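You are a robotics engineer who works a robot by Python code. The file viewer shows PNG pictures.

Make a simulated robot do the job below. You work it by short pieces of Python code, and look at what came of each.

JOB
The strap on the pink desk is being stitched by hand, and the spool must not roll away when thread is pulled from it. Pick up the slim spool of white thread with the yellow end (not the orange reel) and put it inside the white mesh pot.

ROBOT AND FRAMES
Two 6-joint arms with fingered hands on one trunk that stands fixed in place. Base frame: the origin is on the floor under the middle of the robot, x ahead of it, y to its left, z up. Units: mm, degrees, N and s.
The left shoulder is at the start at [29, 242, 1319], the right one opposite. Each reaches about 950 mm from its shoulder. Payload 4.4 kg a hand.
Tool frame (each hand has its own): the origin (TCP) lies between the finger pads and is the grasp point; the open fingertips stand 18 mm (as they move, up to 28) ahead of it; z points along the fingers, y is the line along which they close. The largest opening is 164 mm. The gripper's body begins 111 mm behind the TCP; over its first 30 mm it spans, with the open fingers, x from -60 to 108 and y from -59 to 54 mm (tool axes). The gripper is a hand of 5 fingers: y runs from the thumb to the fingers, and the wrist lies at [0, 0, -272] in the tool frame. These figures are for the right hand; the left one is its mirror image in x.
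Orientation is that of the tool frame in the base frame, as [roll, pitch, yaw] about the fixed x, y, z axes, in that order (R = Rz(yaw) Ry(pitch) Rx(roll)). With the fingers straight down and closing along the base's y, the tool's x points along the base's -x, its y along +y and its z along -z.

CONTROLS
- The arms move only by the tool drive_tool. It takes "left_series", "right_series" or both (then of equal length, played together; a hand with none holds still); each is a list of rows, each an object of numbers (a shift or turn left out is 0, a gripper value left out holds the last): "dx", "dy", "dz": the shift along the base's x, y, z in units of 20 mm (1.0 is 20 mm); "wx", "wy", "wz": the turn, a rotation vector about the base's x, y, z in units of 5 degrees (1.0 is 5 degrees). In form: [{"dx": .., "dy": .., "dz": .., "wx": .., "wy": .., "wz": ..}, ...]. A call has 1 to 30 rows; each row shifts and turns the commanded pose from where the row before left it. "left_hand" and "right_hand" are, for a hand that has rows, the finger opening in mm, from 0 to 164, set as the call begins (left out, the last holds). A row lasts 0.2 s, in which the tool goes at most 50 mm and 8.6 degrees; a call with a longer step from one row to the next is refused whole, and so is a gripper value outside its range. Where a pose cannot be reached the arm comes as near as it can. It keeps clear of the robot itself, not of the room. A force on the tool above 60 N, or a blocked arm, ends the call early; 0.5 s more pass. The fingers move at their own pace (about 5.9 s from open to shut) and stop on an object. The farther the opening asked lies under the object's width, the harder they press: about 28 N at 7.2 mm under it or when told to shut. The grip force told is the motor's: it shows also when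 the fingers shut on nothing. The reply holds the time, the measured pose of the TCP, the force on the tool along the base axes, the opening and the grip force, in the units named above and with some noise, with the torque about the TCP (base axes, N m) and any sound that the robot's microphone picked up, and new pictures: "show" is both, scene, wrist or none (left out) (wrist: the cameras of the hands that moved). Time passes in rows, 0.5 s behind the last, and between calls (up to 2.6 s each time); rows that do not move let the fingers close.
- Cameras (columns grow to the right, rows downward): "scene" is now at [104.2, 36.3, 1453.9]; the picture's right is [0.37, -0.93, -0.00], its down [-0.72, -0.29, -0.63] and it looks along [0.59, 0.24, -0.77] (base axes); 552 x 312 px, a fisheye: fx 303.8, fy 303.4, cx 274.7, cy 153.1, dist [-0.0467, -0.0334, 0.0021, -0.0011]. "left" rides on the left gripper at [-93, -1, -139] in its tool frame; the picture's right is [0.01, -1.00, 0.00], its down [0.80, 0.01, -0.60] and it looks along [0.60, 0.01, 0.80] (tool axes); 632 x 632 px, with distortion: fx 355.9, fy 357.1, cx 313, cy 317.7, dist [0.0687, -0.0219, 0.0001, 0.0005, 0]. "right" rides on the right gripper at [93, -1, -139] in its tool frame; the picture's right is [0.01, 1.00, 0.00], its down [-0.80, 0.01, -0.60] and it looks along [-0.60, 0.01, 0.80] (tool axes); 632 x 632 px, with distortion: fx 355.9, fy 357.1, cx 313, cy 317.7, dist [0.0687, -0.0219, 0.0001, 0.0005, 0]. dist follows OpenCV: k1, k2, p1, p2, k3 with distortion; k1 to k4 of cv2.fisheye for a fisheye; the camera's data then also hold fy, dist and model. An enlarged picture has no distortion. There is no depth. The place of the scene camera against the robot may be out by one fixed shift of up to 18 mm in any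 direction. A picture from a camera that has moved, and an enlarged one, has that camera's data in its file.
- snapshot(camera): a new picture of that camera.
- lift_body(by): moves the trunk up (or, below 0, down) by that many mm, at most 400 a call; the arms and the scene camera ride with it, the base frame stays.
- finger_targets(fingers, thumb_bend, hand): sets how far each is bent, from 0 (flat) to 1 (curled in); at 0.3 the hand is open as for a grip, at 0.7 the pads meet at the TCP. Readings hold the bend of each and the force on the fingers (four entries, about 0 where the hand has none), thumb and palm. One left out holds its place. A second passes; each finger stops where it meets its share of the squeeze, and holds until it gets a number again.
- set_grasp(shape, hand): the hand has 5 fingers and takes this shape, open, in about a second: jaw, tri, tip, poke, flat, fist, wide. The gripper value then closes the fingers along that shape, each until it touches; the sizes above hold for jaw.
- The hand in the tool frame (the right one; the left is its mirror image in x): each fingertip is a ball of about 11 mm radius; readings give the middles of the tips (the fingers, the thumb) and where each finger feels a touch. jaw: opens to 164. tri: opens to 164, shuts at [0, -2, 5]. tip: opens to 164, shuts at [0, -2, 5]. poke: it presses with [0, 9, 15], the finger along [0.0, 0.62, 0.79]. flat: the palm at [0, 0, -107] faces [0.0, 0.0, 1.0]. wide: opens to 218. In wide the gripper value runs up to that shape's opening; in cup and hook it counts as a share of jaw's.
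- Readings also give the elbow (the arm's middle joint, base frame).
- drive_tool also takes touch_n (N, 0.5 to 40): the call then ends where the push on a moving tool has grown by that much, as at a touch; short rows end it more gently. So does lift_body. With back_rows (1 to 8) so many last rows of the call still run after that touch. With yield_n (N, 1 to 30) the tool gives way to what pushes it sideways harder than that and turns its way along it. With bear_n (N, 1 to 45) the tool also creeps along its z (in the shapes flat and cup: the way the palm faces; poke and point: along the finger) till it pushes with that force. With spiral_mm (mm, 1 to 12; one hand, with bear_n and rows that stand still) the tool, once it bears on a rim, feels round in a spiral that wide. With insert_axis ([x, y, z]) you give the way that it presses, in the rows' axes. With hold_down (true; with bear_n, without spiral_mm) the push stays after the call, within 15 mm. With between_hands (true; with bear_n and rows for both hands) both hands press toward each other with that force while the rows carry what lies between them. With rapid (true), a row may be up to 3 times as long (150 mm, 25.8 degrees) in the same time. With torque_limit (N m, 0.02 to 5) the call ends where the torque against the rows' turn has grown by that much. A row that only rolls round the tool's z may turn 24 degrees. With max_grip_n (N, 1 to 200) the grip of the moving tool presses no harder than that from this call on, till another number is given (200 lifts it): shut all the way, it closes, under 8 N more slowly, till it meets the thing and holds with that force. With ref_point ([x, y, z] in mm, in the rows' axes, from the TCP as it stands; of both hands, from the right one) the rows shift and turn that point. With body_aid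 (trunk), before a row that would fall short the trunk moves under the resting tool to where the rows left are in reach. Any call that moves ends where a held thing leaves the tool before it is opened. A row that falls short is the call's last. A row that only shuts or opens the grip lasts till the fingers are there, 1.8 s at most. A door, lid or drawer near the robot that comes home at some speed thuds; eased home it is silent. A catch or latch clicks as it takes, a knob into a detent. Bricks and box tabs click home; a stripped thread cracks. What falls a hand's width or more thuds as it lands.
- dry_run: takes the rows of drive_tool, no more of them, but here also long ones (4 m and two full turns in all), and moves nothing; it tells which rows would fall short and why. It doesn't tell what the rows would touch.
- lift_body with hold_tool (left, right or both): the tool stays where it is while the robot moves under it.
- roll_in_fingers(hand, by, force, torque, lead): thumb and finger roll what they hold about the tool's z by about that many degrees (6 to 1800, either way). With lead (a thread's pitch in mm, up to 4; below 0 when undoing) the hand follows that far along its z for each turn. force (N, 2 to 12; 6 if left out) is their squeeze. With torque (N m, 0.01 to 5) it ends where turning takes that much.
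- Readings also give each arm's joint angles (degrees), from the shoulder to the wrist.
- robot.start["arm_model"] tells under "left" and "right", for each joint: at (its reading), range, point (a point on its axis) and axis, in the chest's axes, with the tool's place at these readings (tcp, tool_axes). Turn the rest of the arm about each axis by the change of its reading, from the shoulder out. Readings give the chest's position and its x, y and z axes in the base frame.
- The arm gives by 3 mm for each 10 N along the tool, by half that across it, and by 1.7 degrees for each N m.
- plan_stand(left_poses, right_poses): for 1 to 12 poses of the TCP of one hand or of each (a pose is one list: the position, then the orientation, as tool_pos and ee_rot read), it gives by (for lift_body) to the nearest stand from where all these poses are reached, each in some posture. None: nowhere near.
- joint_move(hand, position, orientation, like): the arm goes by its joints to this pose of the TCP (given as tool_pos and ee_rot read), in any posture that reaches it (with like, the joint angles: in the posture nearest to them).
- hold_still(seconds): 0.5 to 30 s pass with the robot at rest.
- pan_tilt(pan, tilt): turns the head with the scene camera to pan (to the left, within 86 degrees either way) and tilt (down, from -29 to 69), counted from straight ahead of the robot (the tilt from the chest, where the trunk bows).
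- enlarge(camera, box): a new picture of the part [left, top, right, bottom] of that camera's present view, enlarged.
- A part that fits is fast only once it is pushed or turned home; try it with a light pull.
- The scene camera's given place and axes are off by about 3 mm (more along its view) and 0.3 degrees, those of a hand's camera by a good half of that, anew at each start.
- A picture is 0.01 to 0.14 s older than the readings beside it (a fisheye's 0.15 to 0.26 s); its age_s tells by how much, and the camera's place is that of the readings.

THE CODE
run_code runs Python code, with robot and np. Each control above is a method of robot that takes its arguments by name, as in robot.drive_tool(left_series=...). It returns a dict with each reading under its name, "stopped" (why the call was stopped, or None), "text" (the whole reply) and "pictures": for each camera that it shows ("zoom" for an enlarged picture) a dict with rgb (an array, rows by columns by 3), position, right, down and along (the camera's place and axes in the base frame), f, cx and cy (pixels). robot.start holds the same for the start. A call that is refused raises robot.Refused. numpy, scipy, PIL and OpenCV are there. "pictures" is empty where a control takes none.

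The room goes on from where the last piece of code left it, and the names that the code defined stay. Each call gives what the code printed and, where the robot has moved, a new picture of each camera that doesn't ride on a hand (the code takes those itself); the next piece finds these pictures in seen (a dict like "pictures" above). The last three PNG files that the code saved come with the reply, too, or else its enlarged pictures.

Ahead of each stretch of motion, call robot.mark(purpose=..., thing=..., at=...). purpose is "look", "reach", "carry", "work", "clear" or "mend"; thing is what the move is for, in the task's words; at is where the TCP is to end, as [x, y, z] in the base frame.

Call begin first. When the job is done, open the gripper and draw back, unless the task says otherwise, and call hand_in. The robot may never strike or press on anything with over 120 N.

Request:
begin()

```text
The code runs in /workdir/runs/start0.
time_s: 0.0
left_tool_pos: [430.3, 490.4, 1040.4]
left_ee_rot: [-179.9, -0.2, 179.9]
left_ft_force: [-0.1, -0.7, 0.3]
left_wrist_torque: [0.0, -0.02, 0.01]
left_finger_gap: 164.0
left_gripper_force: 0.0
left_shape: jaw
left_bend: [0.3, 0.3]
left_finger forces: [0.0, 0.1, 0.0, 0.0, 0.0, 0.1]
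left_fingertips: [[-43.3, 93.2, 5.8], [-13.8, 94.0, 6.5], [14.1, 92.8, 5.8], [42.7, 92.9, 6.1], [0.3, -96.9, 2.9]]
left_joint angles: [17.6, 68.8, 0.0, 104.9, -105.8, 110.8, -69.8]
left_elbow: [122.5, 566.2, 1208.7]
right_tool_pos: [660.7, -241.5, 958.9]
right_ee_rot: [-179.9, -0.1, 180.0]
right_ft_force: [0.3, 0.3, -0.1]
right_wrist_torque: [0.02, 0.01, 0.02]
right_finger_gap: 163.8
right_gripper_force: 0.0
right_shape: jaw
right_bend: [0.3, 0.3]
right_finger forces: [0.1, 0.1, 0.0, 0.0, 0.0, 0.0]
right_fingertips: [[42.8, 93.1, 6.7], [14.7, 93.5, 7.4], [-13.5, 94.0, 6.7], [-42.5, 93.4, 7.3], [-0.1, -95.7, 3.8]]
right_joint angles: [54.0, 14.9, 0.0, 59.4, 17.1, -111.2, -81.6]
right_elbow: [341.6, -279.1, 1144.7]
trunk travel left (down, up): [-570.0, 172.0]
chest position: [9.8, 3.2, 1315.8]
chest axes: [[0.9999, 0.0, -0.014], [0.0, 1.0, -0.0023], [0.014, 0.0023, 0.9999]]
head pan, tilt: [21.9, 50.3]
at 0 s; pictures: scene
```

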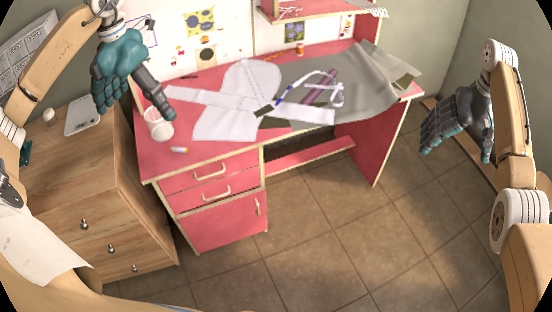

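```python
from PIL import Image
import numpy as np
s=robot.start
print({k:v for k,v in s.items() if k not in('pictures','text')})
sc=s['pictures']['scene']
print({k:v for k,v in sc.items() if k!='rgb'})
z=robot.enlarge(camera='scene',box=[120,85,230,175])
Z1=z['pictures']['zoom']
print({k:v for k,v in Z1.items() if k!='rgb'},Z1['rgb'].shape)
Image.fromarray(Z1['rgb']).save('z1.png')
l=robot.snapshot(camera='left')
L0=l['pictures']['left']
print({k:v for k,v in L0.items() if k!='rgb'})
Image.fromarray(L0['rgb']).save('l0.png')
z=robot.enlarge(camera='scene',box=[120,0,430,200])
Image.fromarray(z['pictures']['zoom']['rgb']).save('z2.png')
```

```text
{'stopped': None, 'time_s': 0.0, 'left_tool_pos': [430.3, 490.4, 1040.4], 'left_ee_rot': [-179.9, -0.2, 179.9], 'left_ft_force': [-0.1, -0.7, 0.3], 'left_wrist_torque': [0.0, -0.02, 0.01], 'left_finger_gap': 164.0, 'left_gripper_force': 0.0, 'left_shape': 'jaw', 'left_bend': [0.3, 0.3], 'left_finger forces': [0.0, 0.1, 0.0, 0.0, 0.0, 0.1], 'left_fingertips': [[-43.3, 93.2, 5.8], [-13.8, 94.0, 6.5], [14.1, 92.8, 5.8], [42.7, 92.9, 6.1], [0.3, -96.9, 2.9]], 'left_joint angles': [17.6, 68.8, 0.0, 104.9, -105.8, 110.8, -69.8], 'left_elbow': [122.5, 566.2, 1208.7], 'right_tool_pos': [660.7, -241.5, 958.9], 'right_ee_rot': [-179.9, -0.1, 180.0], 'right_ft_force': [0.3, 0.3, -0.1], 'right_wrist_torque': [0.02, 0.01, 0.02], 'right_finger_gap': 163.8, 'right_gripper_force': 0.0, 'right_shape': 'jaw', 'right_bend': [0.3, 0.3], 'right_finger forces': [0.1, 0.1, 0.0, 0.0, 0.0, 0.0], 'right_fingertips': [[42.8, 93.1, 6.7], [14.7, 93.5, 7.4], [-13.5, 94.0, 6.7], [-42.5, 93.4, 7.3], [-0.1, -95.7, 3.8]], 'right_joint angles': [54.0, 14.9, 0.0, 59.4, 17.1, -111.2, -81.6], 'right_elbow': [341.6, -279.1, 1144.7], 'trunk travel left (down, up)':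 [-570.0, 172.0], 'chest position': [9.8, 3.2, 1315.8], 'chest axes': [[0.9999, 0.0, -0.014], [0.0, 1.0, -0.0023], [0.014, 0.0023, 0.9999]], 'head pan, tilt': [21.9, 50.3], 'arm_model': {'left': {'at': [17.59, 68.81, 0.0, 104.88, -105.76, 110.84, -69.83], 'range': [[-66.0, 170.0], [-23.0, 147.0], [0.0, 0.0], [2.0, 144.0], [-164.0, 164.0], [-115.0, 115.0], [-172.0, 172.0]], 'point': [[11.3, 167.4, 1.5], [17.7, 239.0, 2.6], [37.9, 337.1, -32.4], [114.2, 563.2, -105.1], [218.3, 556.1, -74.0], [411.6, 484.2, 8.1], [412.5, 484.3, -46.9]], 'axis': [[0.002, -0.9547, -0.2977], [0.9513, -0.09, 0.2948], [0.0, 0.0, 0.0], [0.2428, -0.3703, -0.8966], [-0.8707, 0.3243, -0.3697], [0.3457, 0.9383, 0.009], [-0.0171, -0.0033, 0.9998]], 'slides': [False, False, False, False, False, False, False], 'tcp': [416.2, 485.1, -263.9], 'tool_axes': [[-0.9999, 0.001, -0.0171], [0.001, 1.0, 0.0033], [0.0171, 0.0033, -0.9998]]}, 'right': {'at': [53.96, 14.95, 0.0, 59.39, 17.05, -111.18, -81.63], 'range': [[-66.0, 170.0], [-23.0, 147.0], [0.0, 0.0], [2.0, 144.0], [-164.0, 164.0], [-115.0, 115.0], [-172.0, 172.0]], 'point': [[11.3, -173.5, 0.7], [28.5, -242.9, 9.0], [114.6, -257.2, -51.3], [333.5, -283.3, -167.9], [441.5, -276.5, -155.6], [644.6, -246.4, -71.4], [645.7, -246.3, -126.4]], 'axis': [[-0.0019, -0.956, 0.2933], [-0.5833, -0.2372, -0.7769], [0.0, 0.0, 0.0], [0.0299, -0.962, 0.2713], [0.9153, 0.1354, 0.3793], [0.1463, -0.9892, 0.0], [0.0193, 0.0029, -0.9998]], 'slides': [False, False, False, False, False, False, False], 'tcp': [649.9, -245.7, -343.3], 'tool_axes': [[-0.9998, -0.0007, -0.0193], [-0.0008, 1.0, 0.0029], [0.0193, 0.0029, -0.9998]]}}}
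{'position': array([ 104.2,   36.3, 1453.9]), 'right': array([ 3.724e-01, -9.281e-01, -3.000e-04]), 'down': array([-0.718 , -0.2879, -0.6337]), 'along': array([ 0.588 ,  0.2362, -0.7736]), 'f': 303.8, 'cx': 274.7, 'cy': 153.1, 'fy': 303.4, 'dist': array([-0.0467, -0.0334,  0.0021, -0.0011]), 'model': 'fisheye', 'age_s': 0.248}
{'position': array([ 104.2,   36.3, 1453.9]), 'right': array([ 3.724e-01, -9.281e-01, -3.000e-04]), 'down': array([-0.718 , -0.2879, -0.6337]), 'along': array([ 0.588 ,  0.2362, -0.7736]), 'f': 1271.9, 'cx': 741.1, 'cy': 387.8, 'age_s': 0.248} (552, 552, 3)
{'position': array([ 521.3,  487.5, 1178.8]), 'right': array([-0.0145, -0.9999,  0.0011]), 'down': array([-0.7974,  0.0122,  0.6032]), 'along': array([-0.6032,  0.0079, -0.7976]), 'f': 355.9, 'cx': 313.0, 'cy': 317.7, 'fy': 357.1, 'dist': array([ 0.0687, -0.0219,  0.0001,  0.0005,  0.    ]), 'model': 'radial', 'age_s': 0.025}
at 0 s; pictures: z1.png, l0.png, z2.png
```

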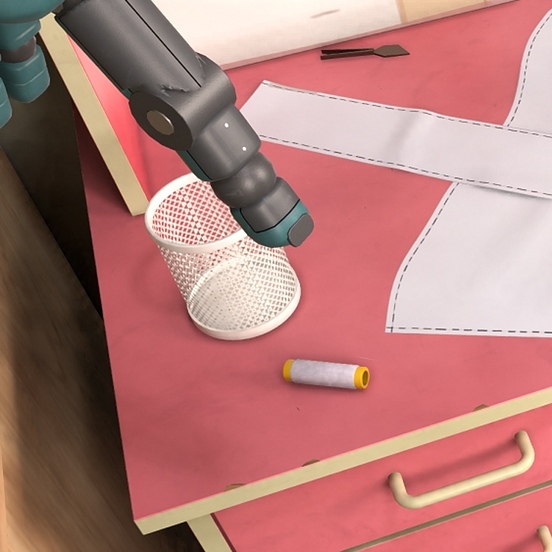

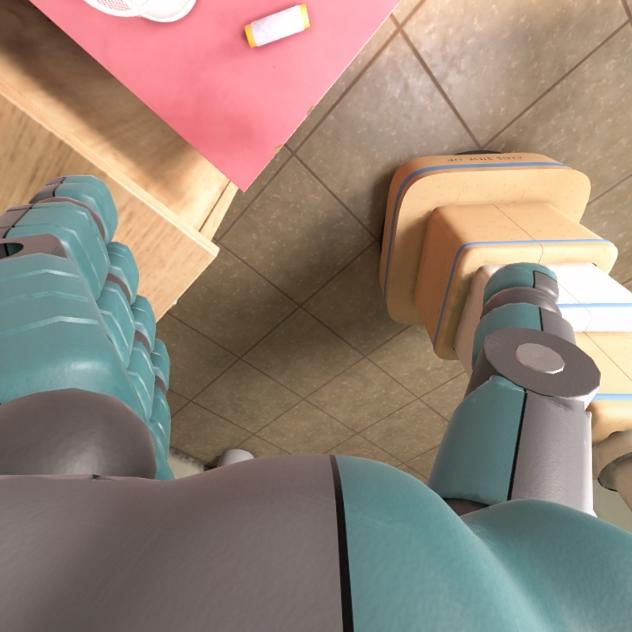

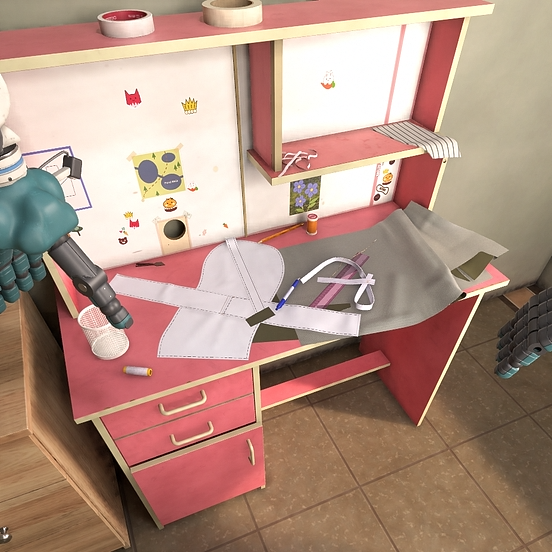

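```python
z=robot.enlarge(camera='left',box=[225,0,330,80]); ZL=z['pictures']['zoom']
Image.fromarray(ZL['rgb']).save('zl.png')
z=robot.enlarge(camera='scene',box=[136,98,196,158]); ZS=z['pictures']['zoom']
Image.fromarray(ZS['rgb']).resize((1104,1104),Image.LANCZOS).save('zs.png')
z=robot.enlarge(camera='left',box=[20,0,420,260]); ZL2=z['pictures']['zoom']
Image.fromarray(ZL2['rgb']).save('zl2.png')
for Z in (ZL,ZS,ZL2): print({k:v for k,v in Z.items() if k!='rgb'},Z['rgb'].shape)
```

```text
{'position': array([ 521.3,  487.5, 1178.8]), 'right': array([-0.0145, -0.9999,  0.0011]), 'down': array([-0.7974,  0.0122,  0.6032]), 'along': array([-0.6032,  0.0079, -0.7976]), 'f': 2200.0, 'cx': 529.8, 'cy': 1898.8, 'age_s': 0.025} (632, 632, 3)
{'position': array([ 104.2,   36.3, 1453.9]), 'right': array([ 3.724e-01, -9.281e-01, -3.000e-04]), 'down': array([-0.718 , -0.2879, -0.6337]), 'along': array([ 0.588 ,  0.2362, -0.7736]), 'f': 2059.2, 'cx': 1070.5, 'cy': 464.7, 'age_s': 0.248} (552, 552, 3)
{'position': array([ 521.3,  487.5, 1178.8]), 'right': array([-0.0145, -0.9999,  0.0011]), 'down': array([-0.7974,  0.0122,  0.6032]), 'along': array([-0.6032,  0.0079, -0.7976]), 'f': 577.7, 'cx': 459.6, 'cy': 498.6, 'age_s': 0.025} (632, 632, 3)
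at 0 s; pictures: zl.png, zs.png, zl2.png
```

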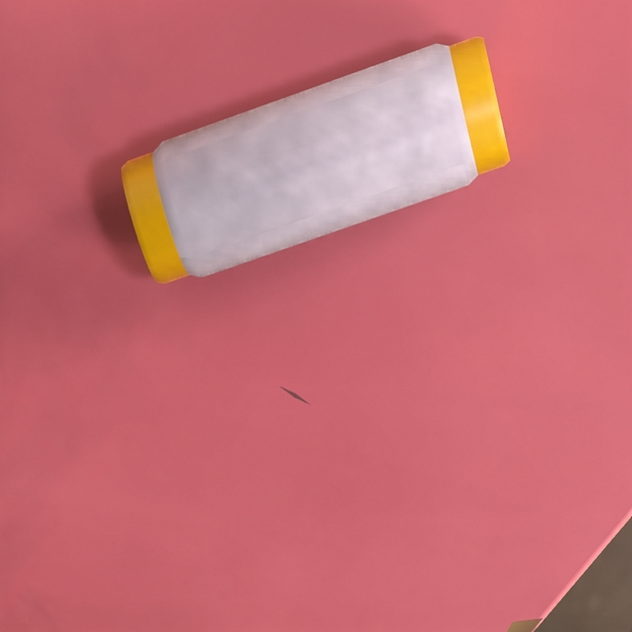

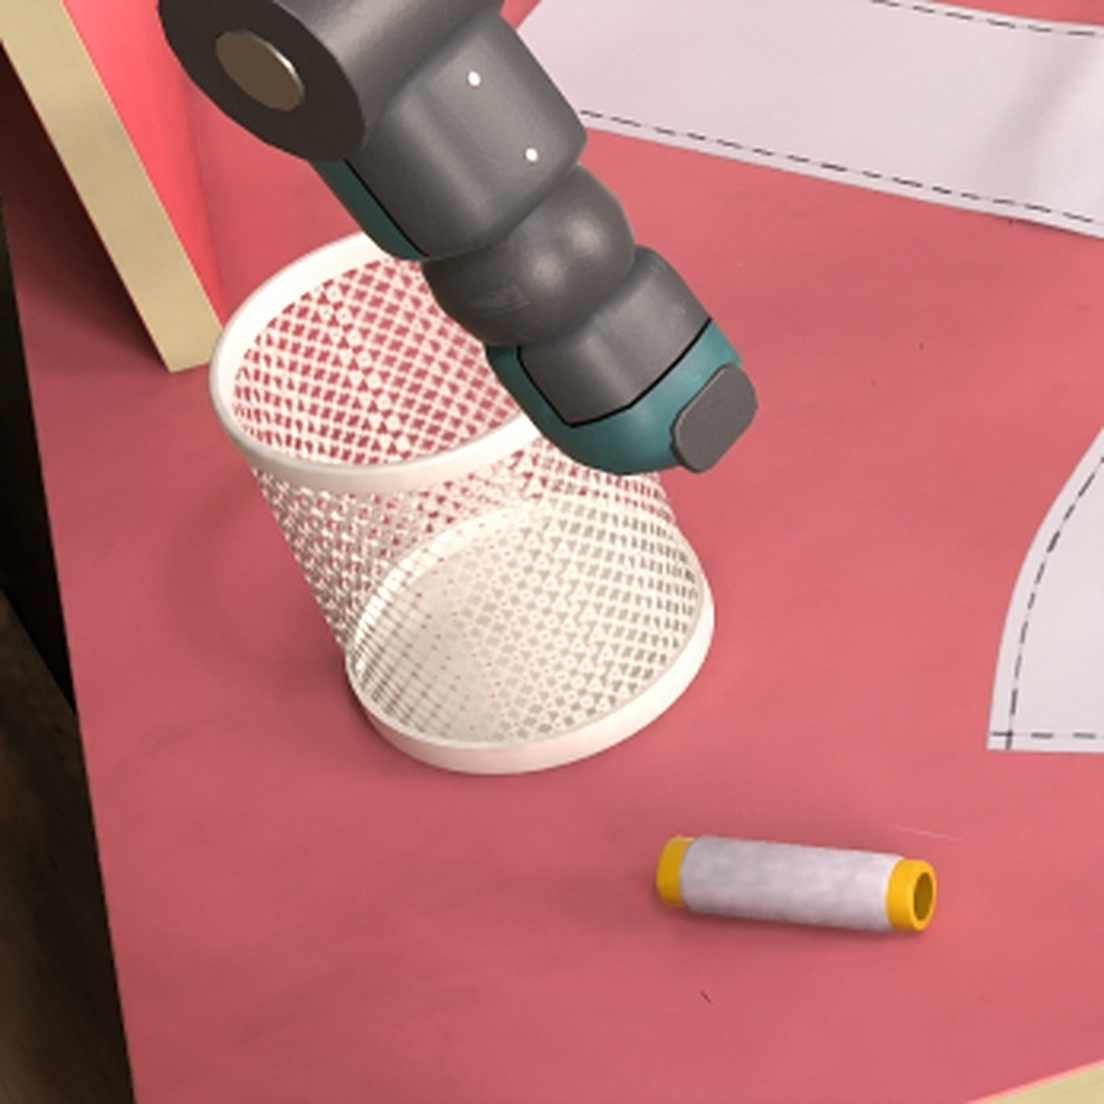

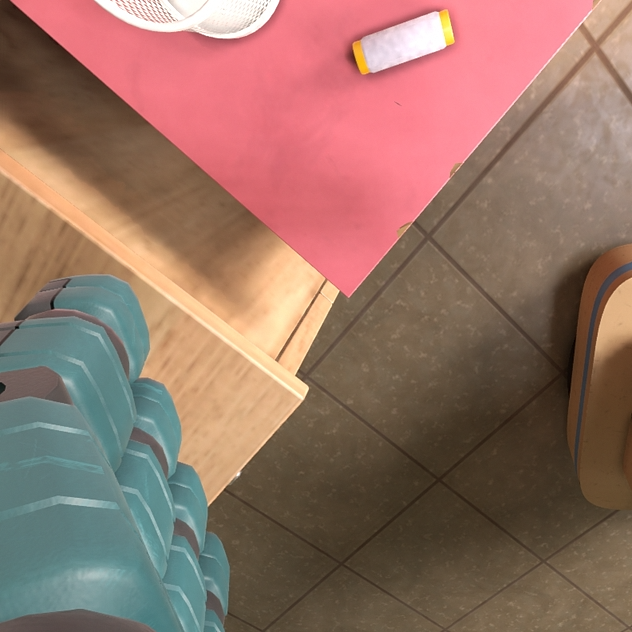

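```python
import cv2
def ray(C,u,v):
    if 'dist' in C and C.get('dist') is not None:
        K=np.array([[C['f'],0,C['cx']],[0,C.get('fy',C['f']),C['cy']],[0,0,1.]])
        p=np.array([[[u,v]]],float)
        if C['model']=='fisheye': x,y=cv2.fisheye.undistortPoints(p,K,np.array(C['dist'],float))[0,0]
        else: x,y=cv2.undistortPoints(p,K,np.array(C['dist'],float))[0,0]
    else: x,y=(u-C['cx'])/C['f'],(v-C['cy'])/C['f']
    d=x*np.array(C['right'])+y*np.array(C['down'])+np.array(C['along'])
    return np.array(C['position'],float),d/np.linalg.norm(d)
def proj(C,P):
    P=np.atleast_2d(P).astype(float)-C['position']
    Q=np.c_[P@C['right'],P@C['down'],P@C['along']]
    if 'dist' in C and C.get('dist') is not None:
        K=np.array([[C['f'],0,C['cx']],[0,C.get('fy',C['f']),C['cy']],[0,0,1.]])
        if C['model']=='fisheye': return cv2.fisheye.projectPoints(Q[None],np.zeros(3),np.zeros(3),K,np.array(C['dist'],float))[0][0]
        return cv2.projectPoints(Q,np.zeros(3),np.zeros(3),K,np.array(C['dist'],float))[0][:,0]
    return np.c_[C['cx']+C['f']*Q[:,0]/Q[:,2],C['cy']+C['f']*Q[:,1]/Q[:,2]]
def tri(*rs):
    A=np.zeros((3,3));b=np.zeros(3)
    for o,d in rs:
        M=np.eye(3)-np.outer(d,d);A+=M;b+=M@o
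    p=np.linalg.solve(A,b)
    return p.round(1),[((np.eye(3)-np.outer(d,d))@(p-o)).round(1) for o,d in rs]
def onz(C,u,v,z):
    o,d=ray(C,u,v);return o+d*(z-o[2])/d[2]
print('scratch',tri(ray(ZL,295,395.5),ray(ZS,706/2,997/2)))
print('endA',tri(ray(ZL,141,223),ray(ZS,667/2,871/2)))
print('endB',tri(ray(ZL,498,100),ray(ZS,923/2,896/2)))
print('corner',tri(ray(ZL2,349,296),ray(Z1,134,521)))
print('chip1',tri(ray(ZL2,405,228),ray(Z1,235,486)))
print('chip2',tri(ray(ZL2,455,169),ray(Z1,310,462)))
```

```text
scratch (array([500.3, 525.6, 760.6]), [array([-1.3,  1.3,  0.2]), array([ 1.3, -1.3, -0.2])])
endA (array([521.7, 546.3, 770.1]), [array([-1.8,  1.8,  0.2]), array([ 1.8, -1.8, -0.2])])
endB (array([535.9, 492.3, 769.7]), [array([-1. ,  0.9, -0. ]), array([ 1. , -0.9,  0. ])])
corner (array([384.4, 572.1, 755.9]), [array([-2.2,  2.7,  1.2]), array([ 2.2, -2.7, -1.2])])
chip1 (array([430.6, 527.1, 758.7]), [array([-1.8,  1.9,  0.5]), array([ 1.8, -1.9, -0.5])])
chip2 (array([465.4, 492.2, 759.4]), [array([-1.5,  1.5,  0.2]), array([ 1.5, -1.5, -0.2])])
at 0 s; pictures: none, as the robot has not moved
```

```python
from scipy.optimize import least_squares
zd=759.5
# base outer lower edge
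bp=[(352,700),(380,735),(420,760),(490,773),(560,764),(620,740),(680,695),(712,640)]
P=np.array([onz(ZS,u/2,v/2,zd) for u,v in bp])
def circ(P):
    r=least_squares(lambda q:np.hypot(P[:,0]-q[0],P[:,1]-q[1])-q[2],[P[:,0].mean(),P[:,1].mean(),40]);return r.x.round(1),np.abs(r.fun).max().round(2)
print('base',circ(P))
tp=[(358,234),(300,258),(250,298),(218,345),(210,385),(222,425),(260,458),(330,474),(400,471),(470,450),(520,422)]
for h in (80,85,90,95,100,105):
    P=np.array([onz(ZS,u/2,v/2,zd+h) for u,v in tp]);print(h,circ(P))
print('hutch foot',onz(ZS,168/2,371/2,zd),onz(ZS,215/2,362/2,zd))
print('back', onz(Z1,230,69,zd),onz(Z1,520,3,zd))
print('front', onz(Z1,134,521,zd),onz(Z1,550,386,zd))
z=robot.enlarge(camera='scene',box=[60,0,220,150]); Z3=z['pictures']['zoom']
Image.fromarray(Z3['rgb']).resize((1104,1104),Image.LANCZOS).save('z3.png')
r=robot.snapshot(camera='right'); R0=r['pictures']['right']
Image.fromarray(R0['rgb']).save('r0.png')
z=robot.enlarge(camera='left',box=[75,0,210,50]); ZL3=z['pictures']['zoom']
Image.fromarray(ZL3['rgb']).save('zl3.png')
```

```text
base (array([574.2, 625.4,  41.2]), np.float64(0.51))
80 (array([583.3, 637.8,  40.6]), np.float64(0.58))
85 (array([579.4, 632.9,  40.3]), np.float64(0.57))
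90 (array([575.5, 628. ,  40. ]), np.float64(0.57))
95 (array([571.6, 623.1,  39.7]), np.float64(0.56))
100 (array([567.7, 618.2,  39.3]), np.float64(0.56))
105 (array([563.8, 613.3,  39. ]), np.float64(0.55))
hutch foot [616.20751172 763.34756586 759.5       ] [623.12721207 754.72906466 759.5       ]
back [802.75433788 806.01643027 759.5       ] [987.95597621 614.70376011 759.5       ]
front [381.23719686 572.96050413 759.5       ] [583.27290371 374.2641113  759.5       ]
at 0 s; pictures: z3.png, r0.png, zl3.png
```

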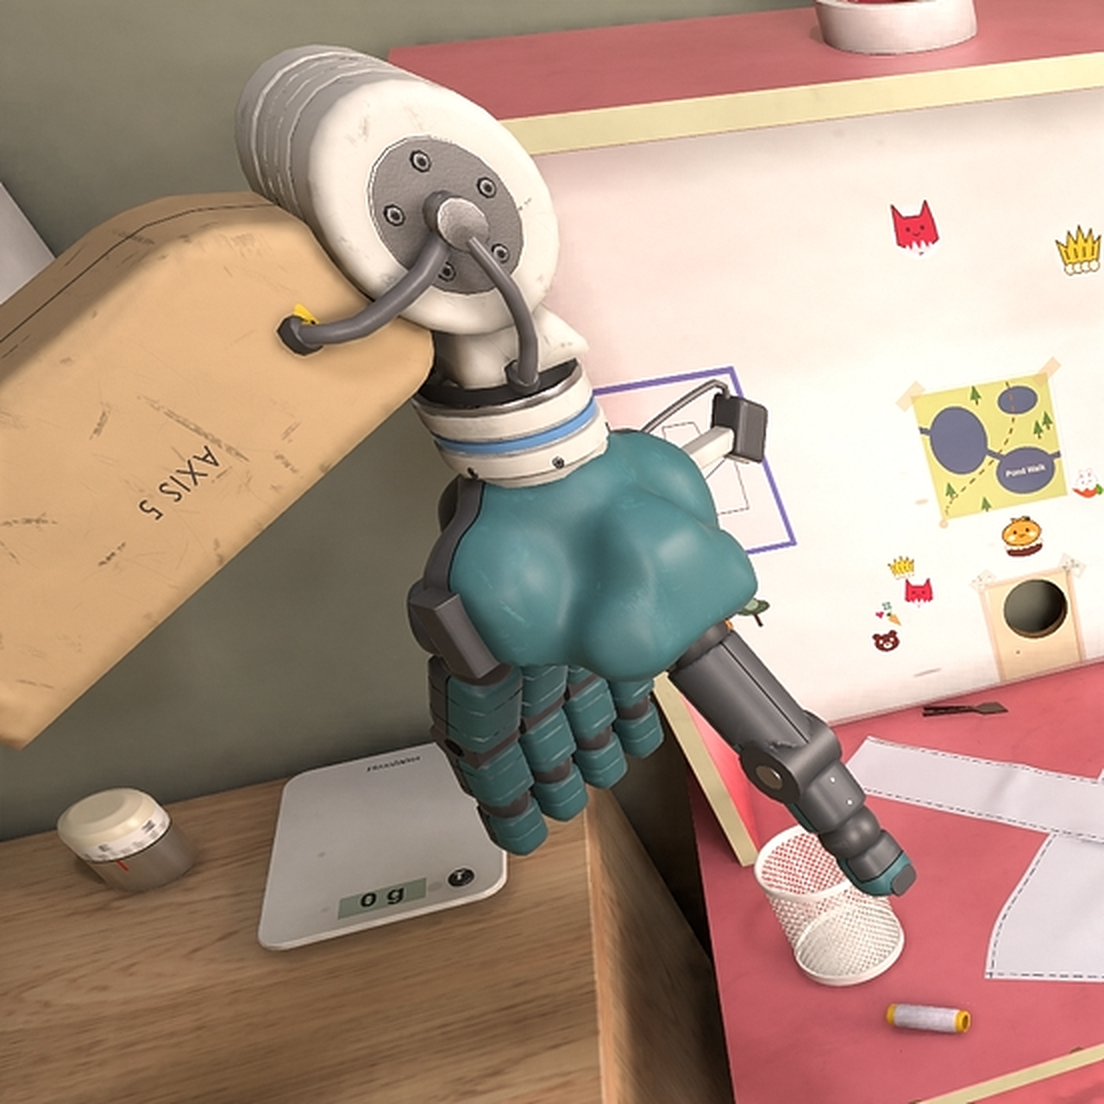

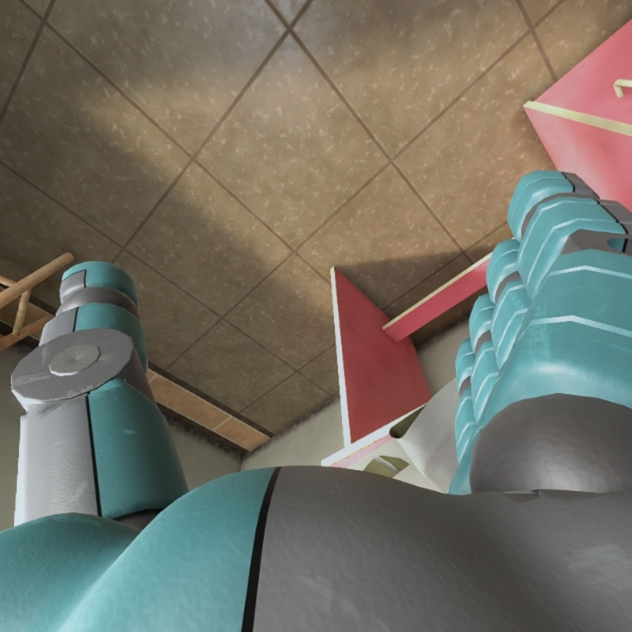

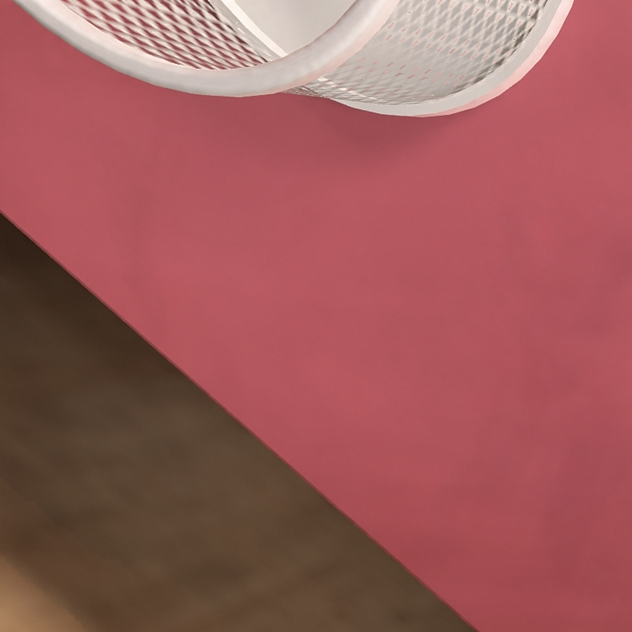

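```python
robot.mark(purpose='reach',thing='slim spool of white thread',at=[531,510,775])
r=robot.set_grasp(shape='tip',hand='left')
print(r['text'])
l=robot.snapshot(camera='left'); L1=l['pictures']['left']
Image.fromarray(L1['rgb']).save('l1.png')
z=robot.enlarge(camera='scene',box=[70,10,200,140]); Z4=z['pictures']['zoom']
Image.fromarray(Z4['rgb']).resize((1104,1104),Image.LANCZOS).save('z4.png')
```

```text
time_s: 0.9
left_tool_pos: [429.8, 490.2, 1040.1]
left_ee_rot: [-179.9, -0.3, 179.9]
left_ft_force: [0.4, 0.5, -0.4]
left_wrist_torque: [0.02, 0.0, 0.0]
left_finger_gap: 164.0
left_gripper_force: 0.0
left_shape: tip
left_bend: [0.3, 0.3]
left_finger forces: [0.0, 0.0, 0.0, 0.0, 0.1, 0.0]
left_fingertips: [[-43.3, 93.2, 5.8], [-13.8, 94.0, 6.5], [14.1, 92.8, 5.8], [42.7, 92.9, 6.1], [0.3, -96.9, 2.9]]
left_joint angles: [17.6, 68.8, 0.0, 104.8, -105.7, 110.9, -69.9]
left_elbow: [122.5, 566.2, 1208.7]
right_tool_pos: [660.6, -241.2, 959.3]
right_ee_rot: [-179.8, -0.1, -179.9]
right_ft_force: [-0.5, -0.1, 0.5]
right_wrist_torque: [0.02, -0.01, 0.0]
right_finger_gap: 163.8
right_gripper_force: 0.1
right_shape: jaw
right_bend: [0.3, 0.3]
right_finger forces: [0.0, 0.0, 0.0, 0.0, 0.1, 0.0]
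right_fingertips: [[42.8, 93.1, 6.7], [14.7, 93.5, 7.4], [-13.5, 94.0, 6.7], [-42.5, 93.4, 7.3], [-0.1, -95.7, 3.8]]
right_joint angles: [54.0, 14.9, 0.0, 59.3, 17.0, -111.3, -81.6]
right_elbow: [341.3, -277.6, 1144.1]
trunk travel left (down, up): [-570.0, 172.0]
chest position: [9.8, 3.1, 1315.8]
chest axes: [[0.9999, 0.0, -0.014], [0.0, 1.0, -0.0023], [0.014, 0.0023, 0.9999]]
head pan, tilt: [21.9, 50.3]
at 1 s; pictures: scene, l1.png, z4.png
```

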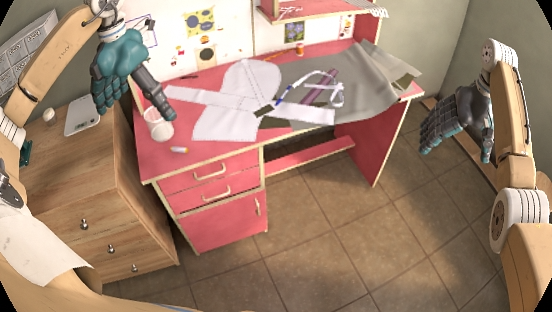

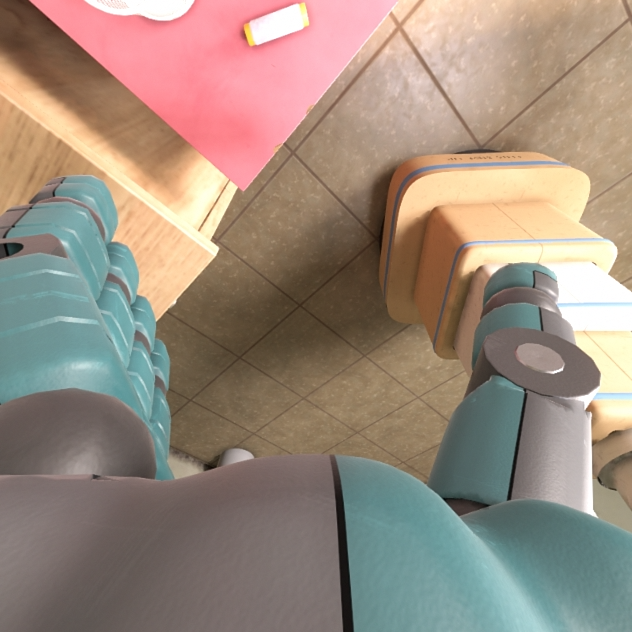

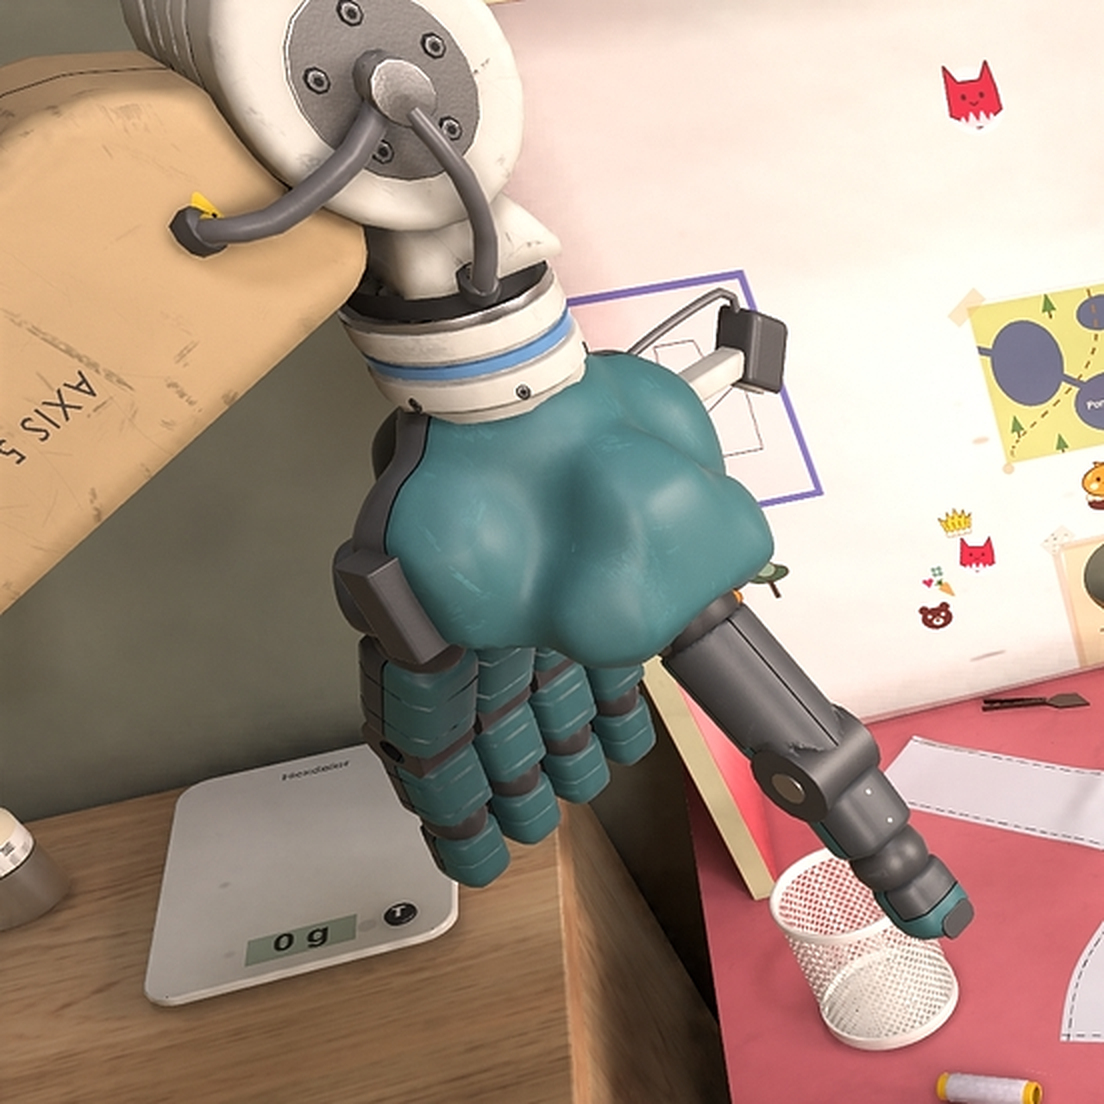

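```python
from scipy.spatial.transform import Rotation as Rot
def Rof(r): return Rot.from_euler('xyz',r['left_ee_rot'],degrees=True)
def rows_from(Ps,Rs):
    out=[]
    for i in range(1,len(Ps)):
        d=(Ps[i]-Ps[i-1])/20; w=np.degrees((Rs[i]*Rs[i-1].inv()).as_rotvec())/5
        out.append(dict(dx=float(d[0]),dy=float(d[1]),dz=float(d[2]),wx=float(w[0]),wy=float(w[1]),wz=float(w[2])))
    return out
def ease(n):
    t=np.linspace(0,1,n+1);return t*t*(3-2*t)
def line(p0,R0,p1,R1,n):
    p0=np.array(p0,float);p1=np.array(p1,float);rv=(R1*R0.inv()).as_rotvec();s=ease(n)
    return rows_from([p0+(p1-p0)*k for k in s],[Rot.from_rotvec(rv*k)*R0 for k in s])
A=onz(ZL,141,223,770);B=onz(ZL,498,100,770);print(A,B,np.linalg.norm(A-B))
e1=onz(ZL,165,141,770)-onz(ZL,433,44,770);e2=onz(ZL,203,277,770)-onz(ZL,469,184,770)
print([np.degrees(np.arctan2(e[1],e[0])) for e in (A-B,e1,e2)], np.linalg.norm(onz(ZL,165,141,770)-onz(ZL,203,277,770)))
Rdown=Rot.from_matrix(np.diag([-1.,1,-1]))
Rg=Rot.from_euler('z',104.7,degrees=True)*Rdown
print(Rg.as_matrix().round(3))
p0=np.array(r['left_tool_pos']);R0_=Rof(r)
Ps=[p0,np.array([529,519,885.]),np.array([529,519,785.]),np.array([529,519,900.]),np.array([574,625,900.]),np.array([574,625,875.])]
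d=robot.dry_run(left_series=rows_from(Ps,[R0_]+[Rg]*5));print(d['text'])
d=robot.dry_run(left_series=line(p0,R0_,Ps[1],Rg,22));print(d['text'])
# hutch top: front edge on the plane of the side panel's front
n=np.array([0.701,0.713,0]);
for off in (0,20,40):
  for uv in ((530,153),(1100,90),(510,122)):
    o,dd=ray(Z3,uv[0]/2,uv[1]/2);t=(975-off-o@n)/(dd@n);print(off,(o+t*dd).round())
```

```text
[523.499269   544.50405941 770.        ] [536.81599641 491.42008437 770.        ] 54.728819059214466
[np.float64(104.08269264668627), np.float64(104.55275724572168), np.float64(104.52028566129378)] 16.413991815666474
[[ 0.254 -0.967  0.   ]
 [-0.967 -0.254  0.   ]
 [-0.     0.    -1.   ]]
every row is in reach
left fingertips at the last pose, as now bent (base frame): [[471.0, 641.0, 872.0], [479.0, 613.0, 872.0], [486.0, 586.0, 872.0], [493.0, 558.0, 872.0], [666.0, 648.0, 875.0]]
every row is in reach
left fingertips at the last pose, as now bent (base frame): [[426.0, 536.0, 882.0], [433.0, 508.0, 882.0], [440.0, 480.0, 882.0], [448.0, 452.0, 882.0], [621.0, 542.0, 885.0]]
0 [ 663.  716. 1248.]
0 [ 886.  496. 1246.]
0 [ 660.  718. 1262.]
20 [ 650.  700. 1253.]
20 [ 869.  485. 1251.]
20 [ 648.  703. 1267.]
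40 [ 637.  685. 1258.]
40 [ 851.  475. 1256.]
40 [ 635.  687. 1271.]
at 1 s; pictures: scene
```

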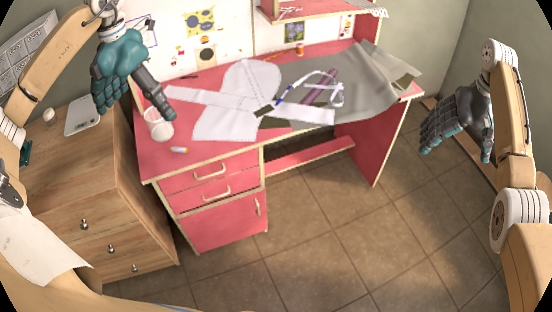

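```python
dc=tri(ray(ZL2,305,397),ray(sc,116,191));print('dresser corner',dc)
assert dc[0][2]<930
Rg=Rot.from_euler('z',104.4,degrees=True)*Rdown
robot.mark(purpose='reach',thing='slim spool of white thread',at=[530,518,850])
pc=np.array([530,518,850.]);Rc=Rg
r=robot.drive_tool(left_series=line(p0,R0_,pc,Rc,22),left_hand=42,show='both')
def rep(r):
    for k in r:
        if k.startswith('left') or k in('stopped','time_s','chest position') or 'sound' in k: print(k,r[k])
print(r['text'])
L2=r['pictures']['left'];Image.fromarray(L2['rgb']).save('l2.png')
z=robot.enlarge(camera='scene',box=[115,70,225,180]); Z5=z['pictures']['zoom']
Image.fromarray(Z5['rgb']).resize((1104,1104),Image.LANCZOS).save('z5.png')
```

```text
dresser corner (array([314.3, 612.9, 778.6]), [array([-2.5,  3.7,  2.4]), array([ 2.5, -3.7, -2.4])])
time_s: 6.3
left_tool_pos: [528.6, 518.1, 855.0]
left_ee_rot: [179.9, 0.2, -75.5]
left_ft_force: [0.7, 0.3, 0.2]
left_wrist_torque: [-0.01, -0.01, 0.0]
left_finger_gap: 41.5
left_gripper_force: 0.1
left_shape: tip
left_bend: [0.6, 0.6]
left_finger forces: [0.0, 0.1, 0.0, 0.0, 0.1, 0.0]
left_fingertips: [[-42.9, 32.0, 5.6], [-13.9, 31.6, 5.7], [14.3, 32.0, 6.4], [42.7, 32.1, 5.8], [0.5, -34.2, 3.3]]
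left_joint angles: [26.0, 41.9, 0.0, 70.6, -140.6, 99.5, 9.2]
left_elbow: [199.3, 464.4, 1099.7]
right_tool_pos: [660.6, -241.3, 959.3]
right_ee_rot: [-179.8, -0.1, -179.9]
right_ft_force: [0.7, 0.0, -0.6]
right_wrist_torque: [-0.01, -0.02, 0.0]
right_finger_gap: 163.8
right_gripper_force: 0.0
right_shape: jaw
right_bend: [0.3, 0.3]
right_finger forces: [0.0, 0.0, 0.0, 0.0, 0.1, 0.0]
right_fingertips: [[42.8, 93.1, 6.7], [14.7, 93.5, 7.4], [-13.5, 94.0, 6.7], [-42.5, 93.4, 7.3], [-0.1, -95.7, 3.8]]
right_joint angles: [53.9, 14.9, 0.0, 59.7, 16.9, -111.5, -81.6]
right_elbow: [341.3, -277.6, 1144.1]
left joints allow a turn about the tool's z of: [180.0, -160.0]
trunk travel left (down, up): [-570.0, 172.0]
chest position: [11.4, 2.4, 1316.3]
chest axes: [[0.9999, 0.0, -0.0146], [0.0, 1.0, -0.0019], [0.0146, 0.0019, 0.9999]]
head pan, tilt: [21.9, 50.3]
at 6 s; pictures: scene, l2.png, z5.png
```

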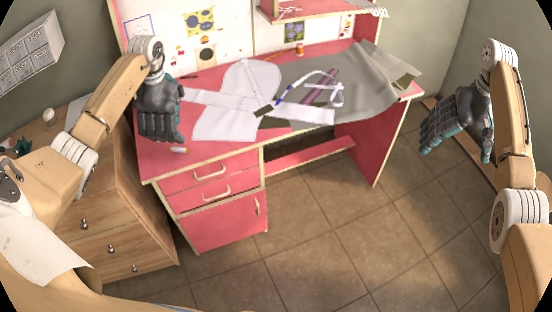

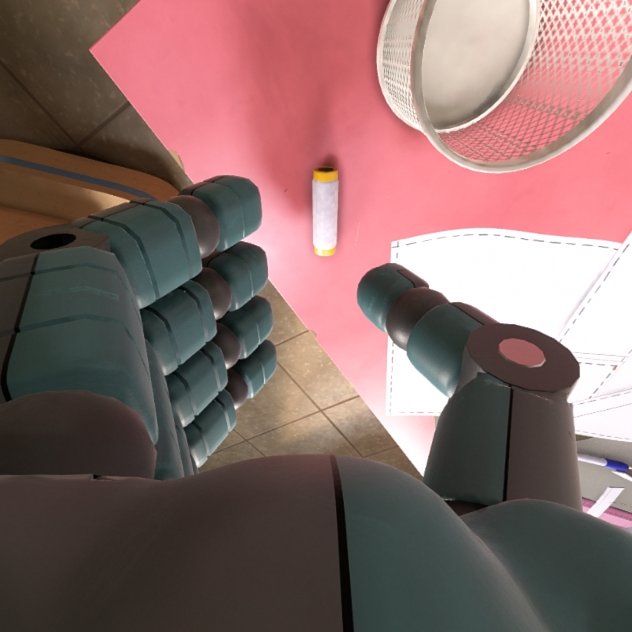

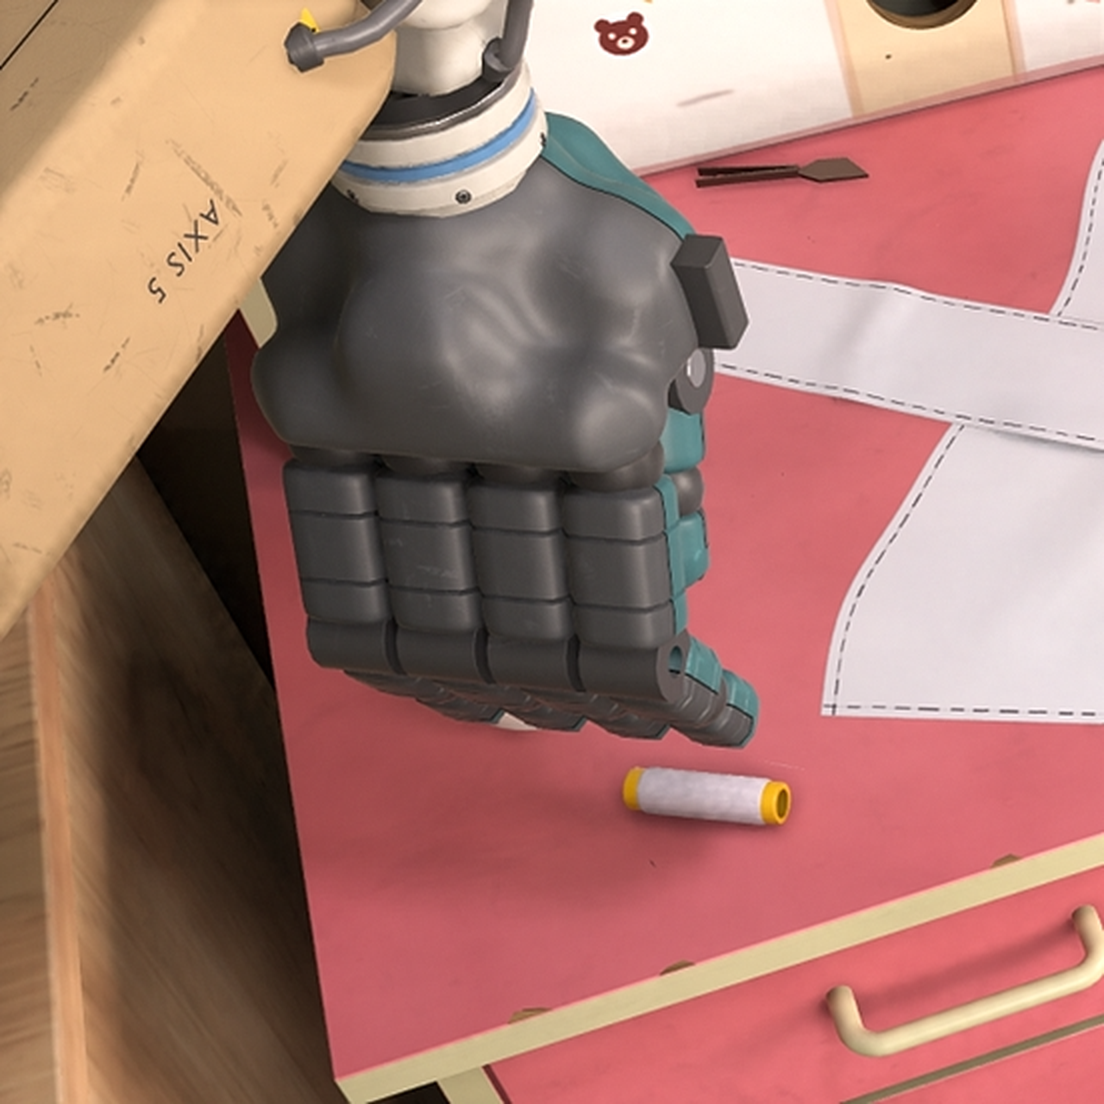

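```python
z=robot.enlarge(camera='left',box=[265,155,375,265]); ZA=z['pictures']['zoom']
print(z['text'])
Image.fromarray(ZA['rgb']).save('za.png')
z=robot.enlarge(camera='left',box=[365,0,632,260]); ZB=z['pictures']['zoom']
Image.fromarray(ZB['rgb']).resize((1264,1264),Image.LANCZOS).save('zb.png')
z=robot.enlarge(camera='left',box=[70,30,210,180]); ZC=z['pictures']['zoom']
Image.fromarray(ZC['rgb']).save('zc.png')
for Z in (L2,ZA,ZB): print({k:v for k,v in Z.items() if k!='rgb'})
print(Rof(r).inv().apply(L2['position']-np.array(r['left_tool_pos'])))
```

```text
5.77 times; it has an f, cx and cy of its own
{'position': array([506. , 605.5, 991.5]), 'right': array([ 0.9713,  0.2378, -0.0035]), 'down': array([ 0.1931, -0.7798,  0.5956]), 'along': array([ 0.1389, -0.5791, -0.8033]), 'f': 355.9, 'cx': 313.0, 'cy': 317.7, 'fy': 357.1, 'dist': array([ 0.0687, -0.0219,  0.0001,  0.0005,  0.    ]), 'model': 'radial', 'age_s': 0.053}
{'position': array([506. , 605.5, 991.5]), 'right': array([ 0.9713,  0.2378, -0.0035]), 'down': array([ 0.1931, -0.7798,  0.5956]), 'along': array([ 0.1389, -0.5791, -0.8033]), 'f': 2052.1, 'cx': 275.8, 'cy': 928.4, 'age_s': 0.053}
{'position': array([506. , 605.5, 991.5]), 'right': array([ 0.9713,  0.2378, -0.0035]), 'down': array([ 0.1931, -0.7798,  0.5956]), 'along': array([ 0.1389, -0.5791, -0.8033]), 'f': 876.8, 'cx': -123.0, 'cy': 756.7, 'age_s': 0.053}
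[ -90.75061579    0.23461021 -136.18384886]
at 6 s; pictures: za.png, zb.png, zc.png
```

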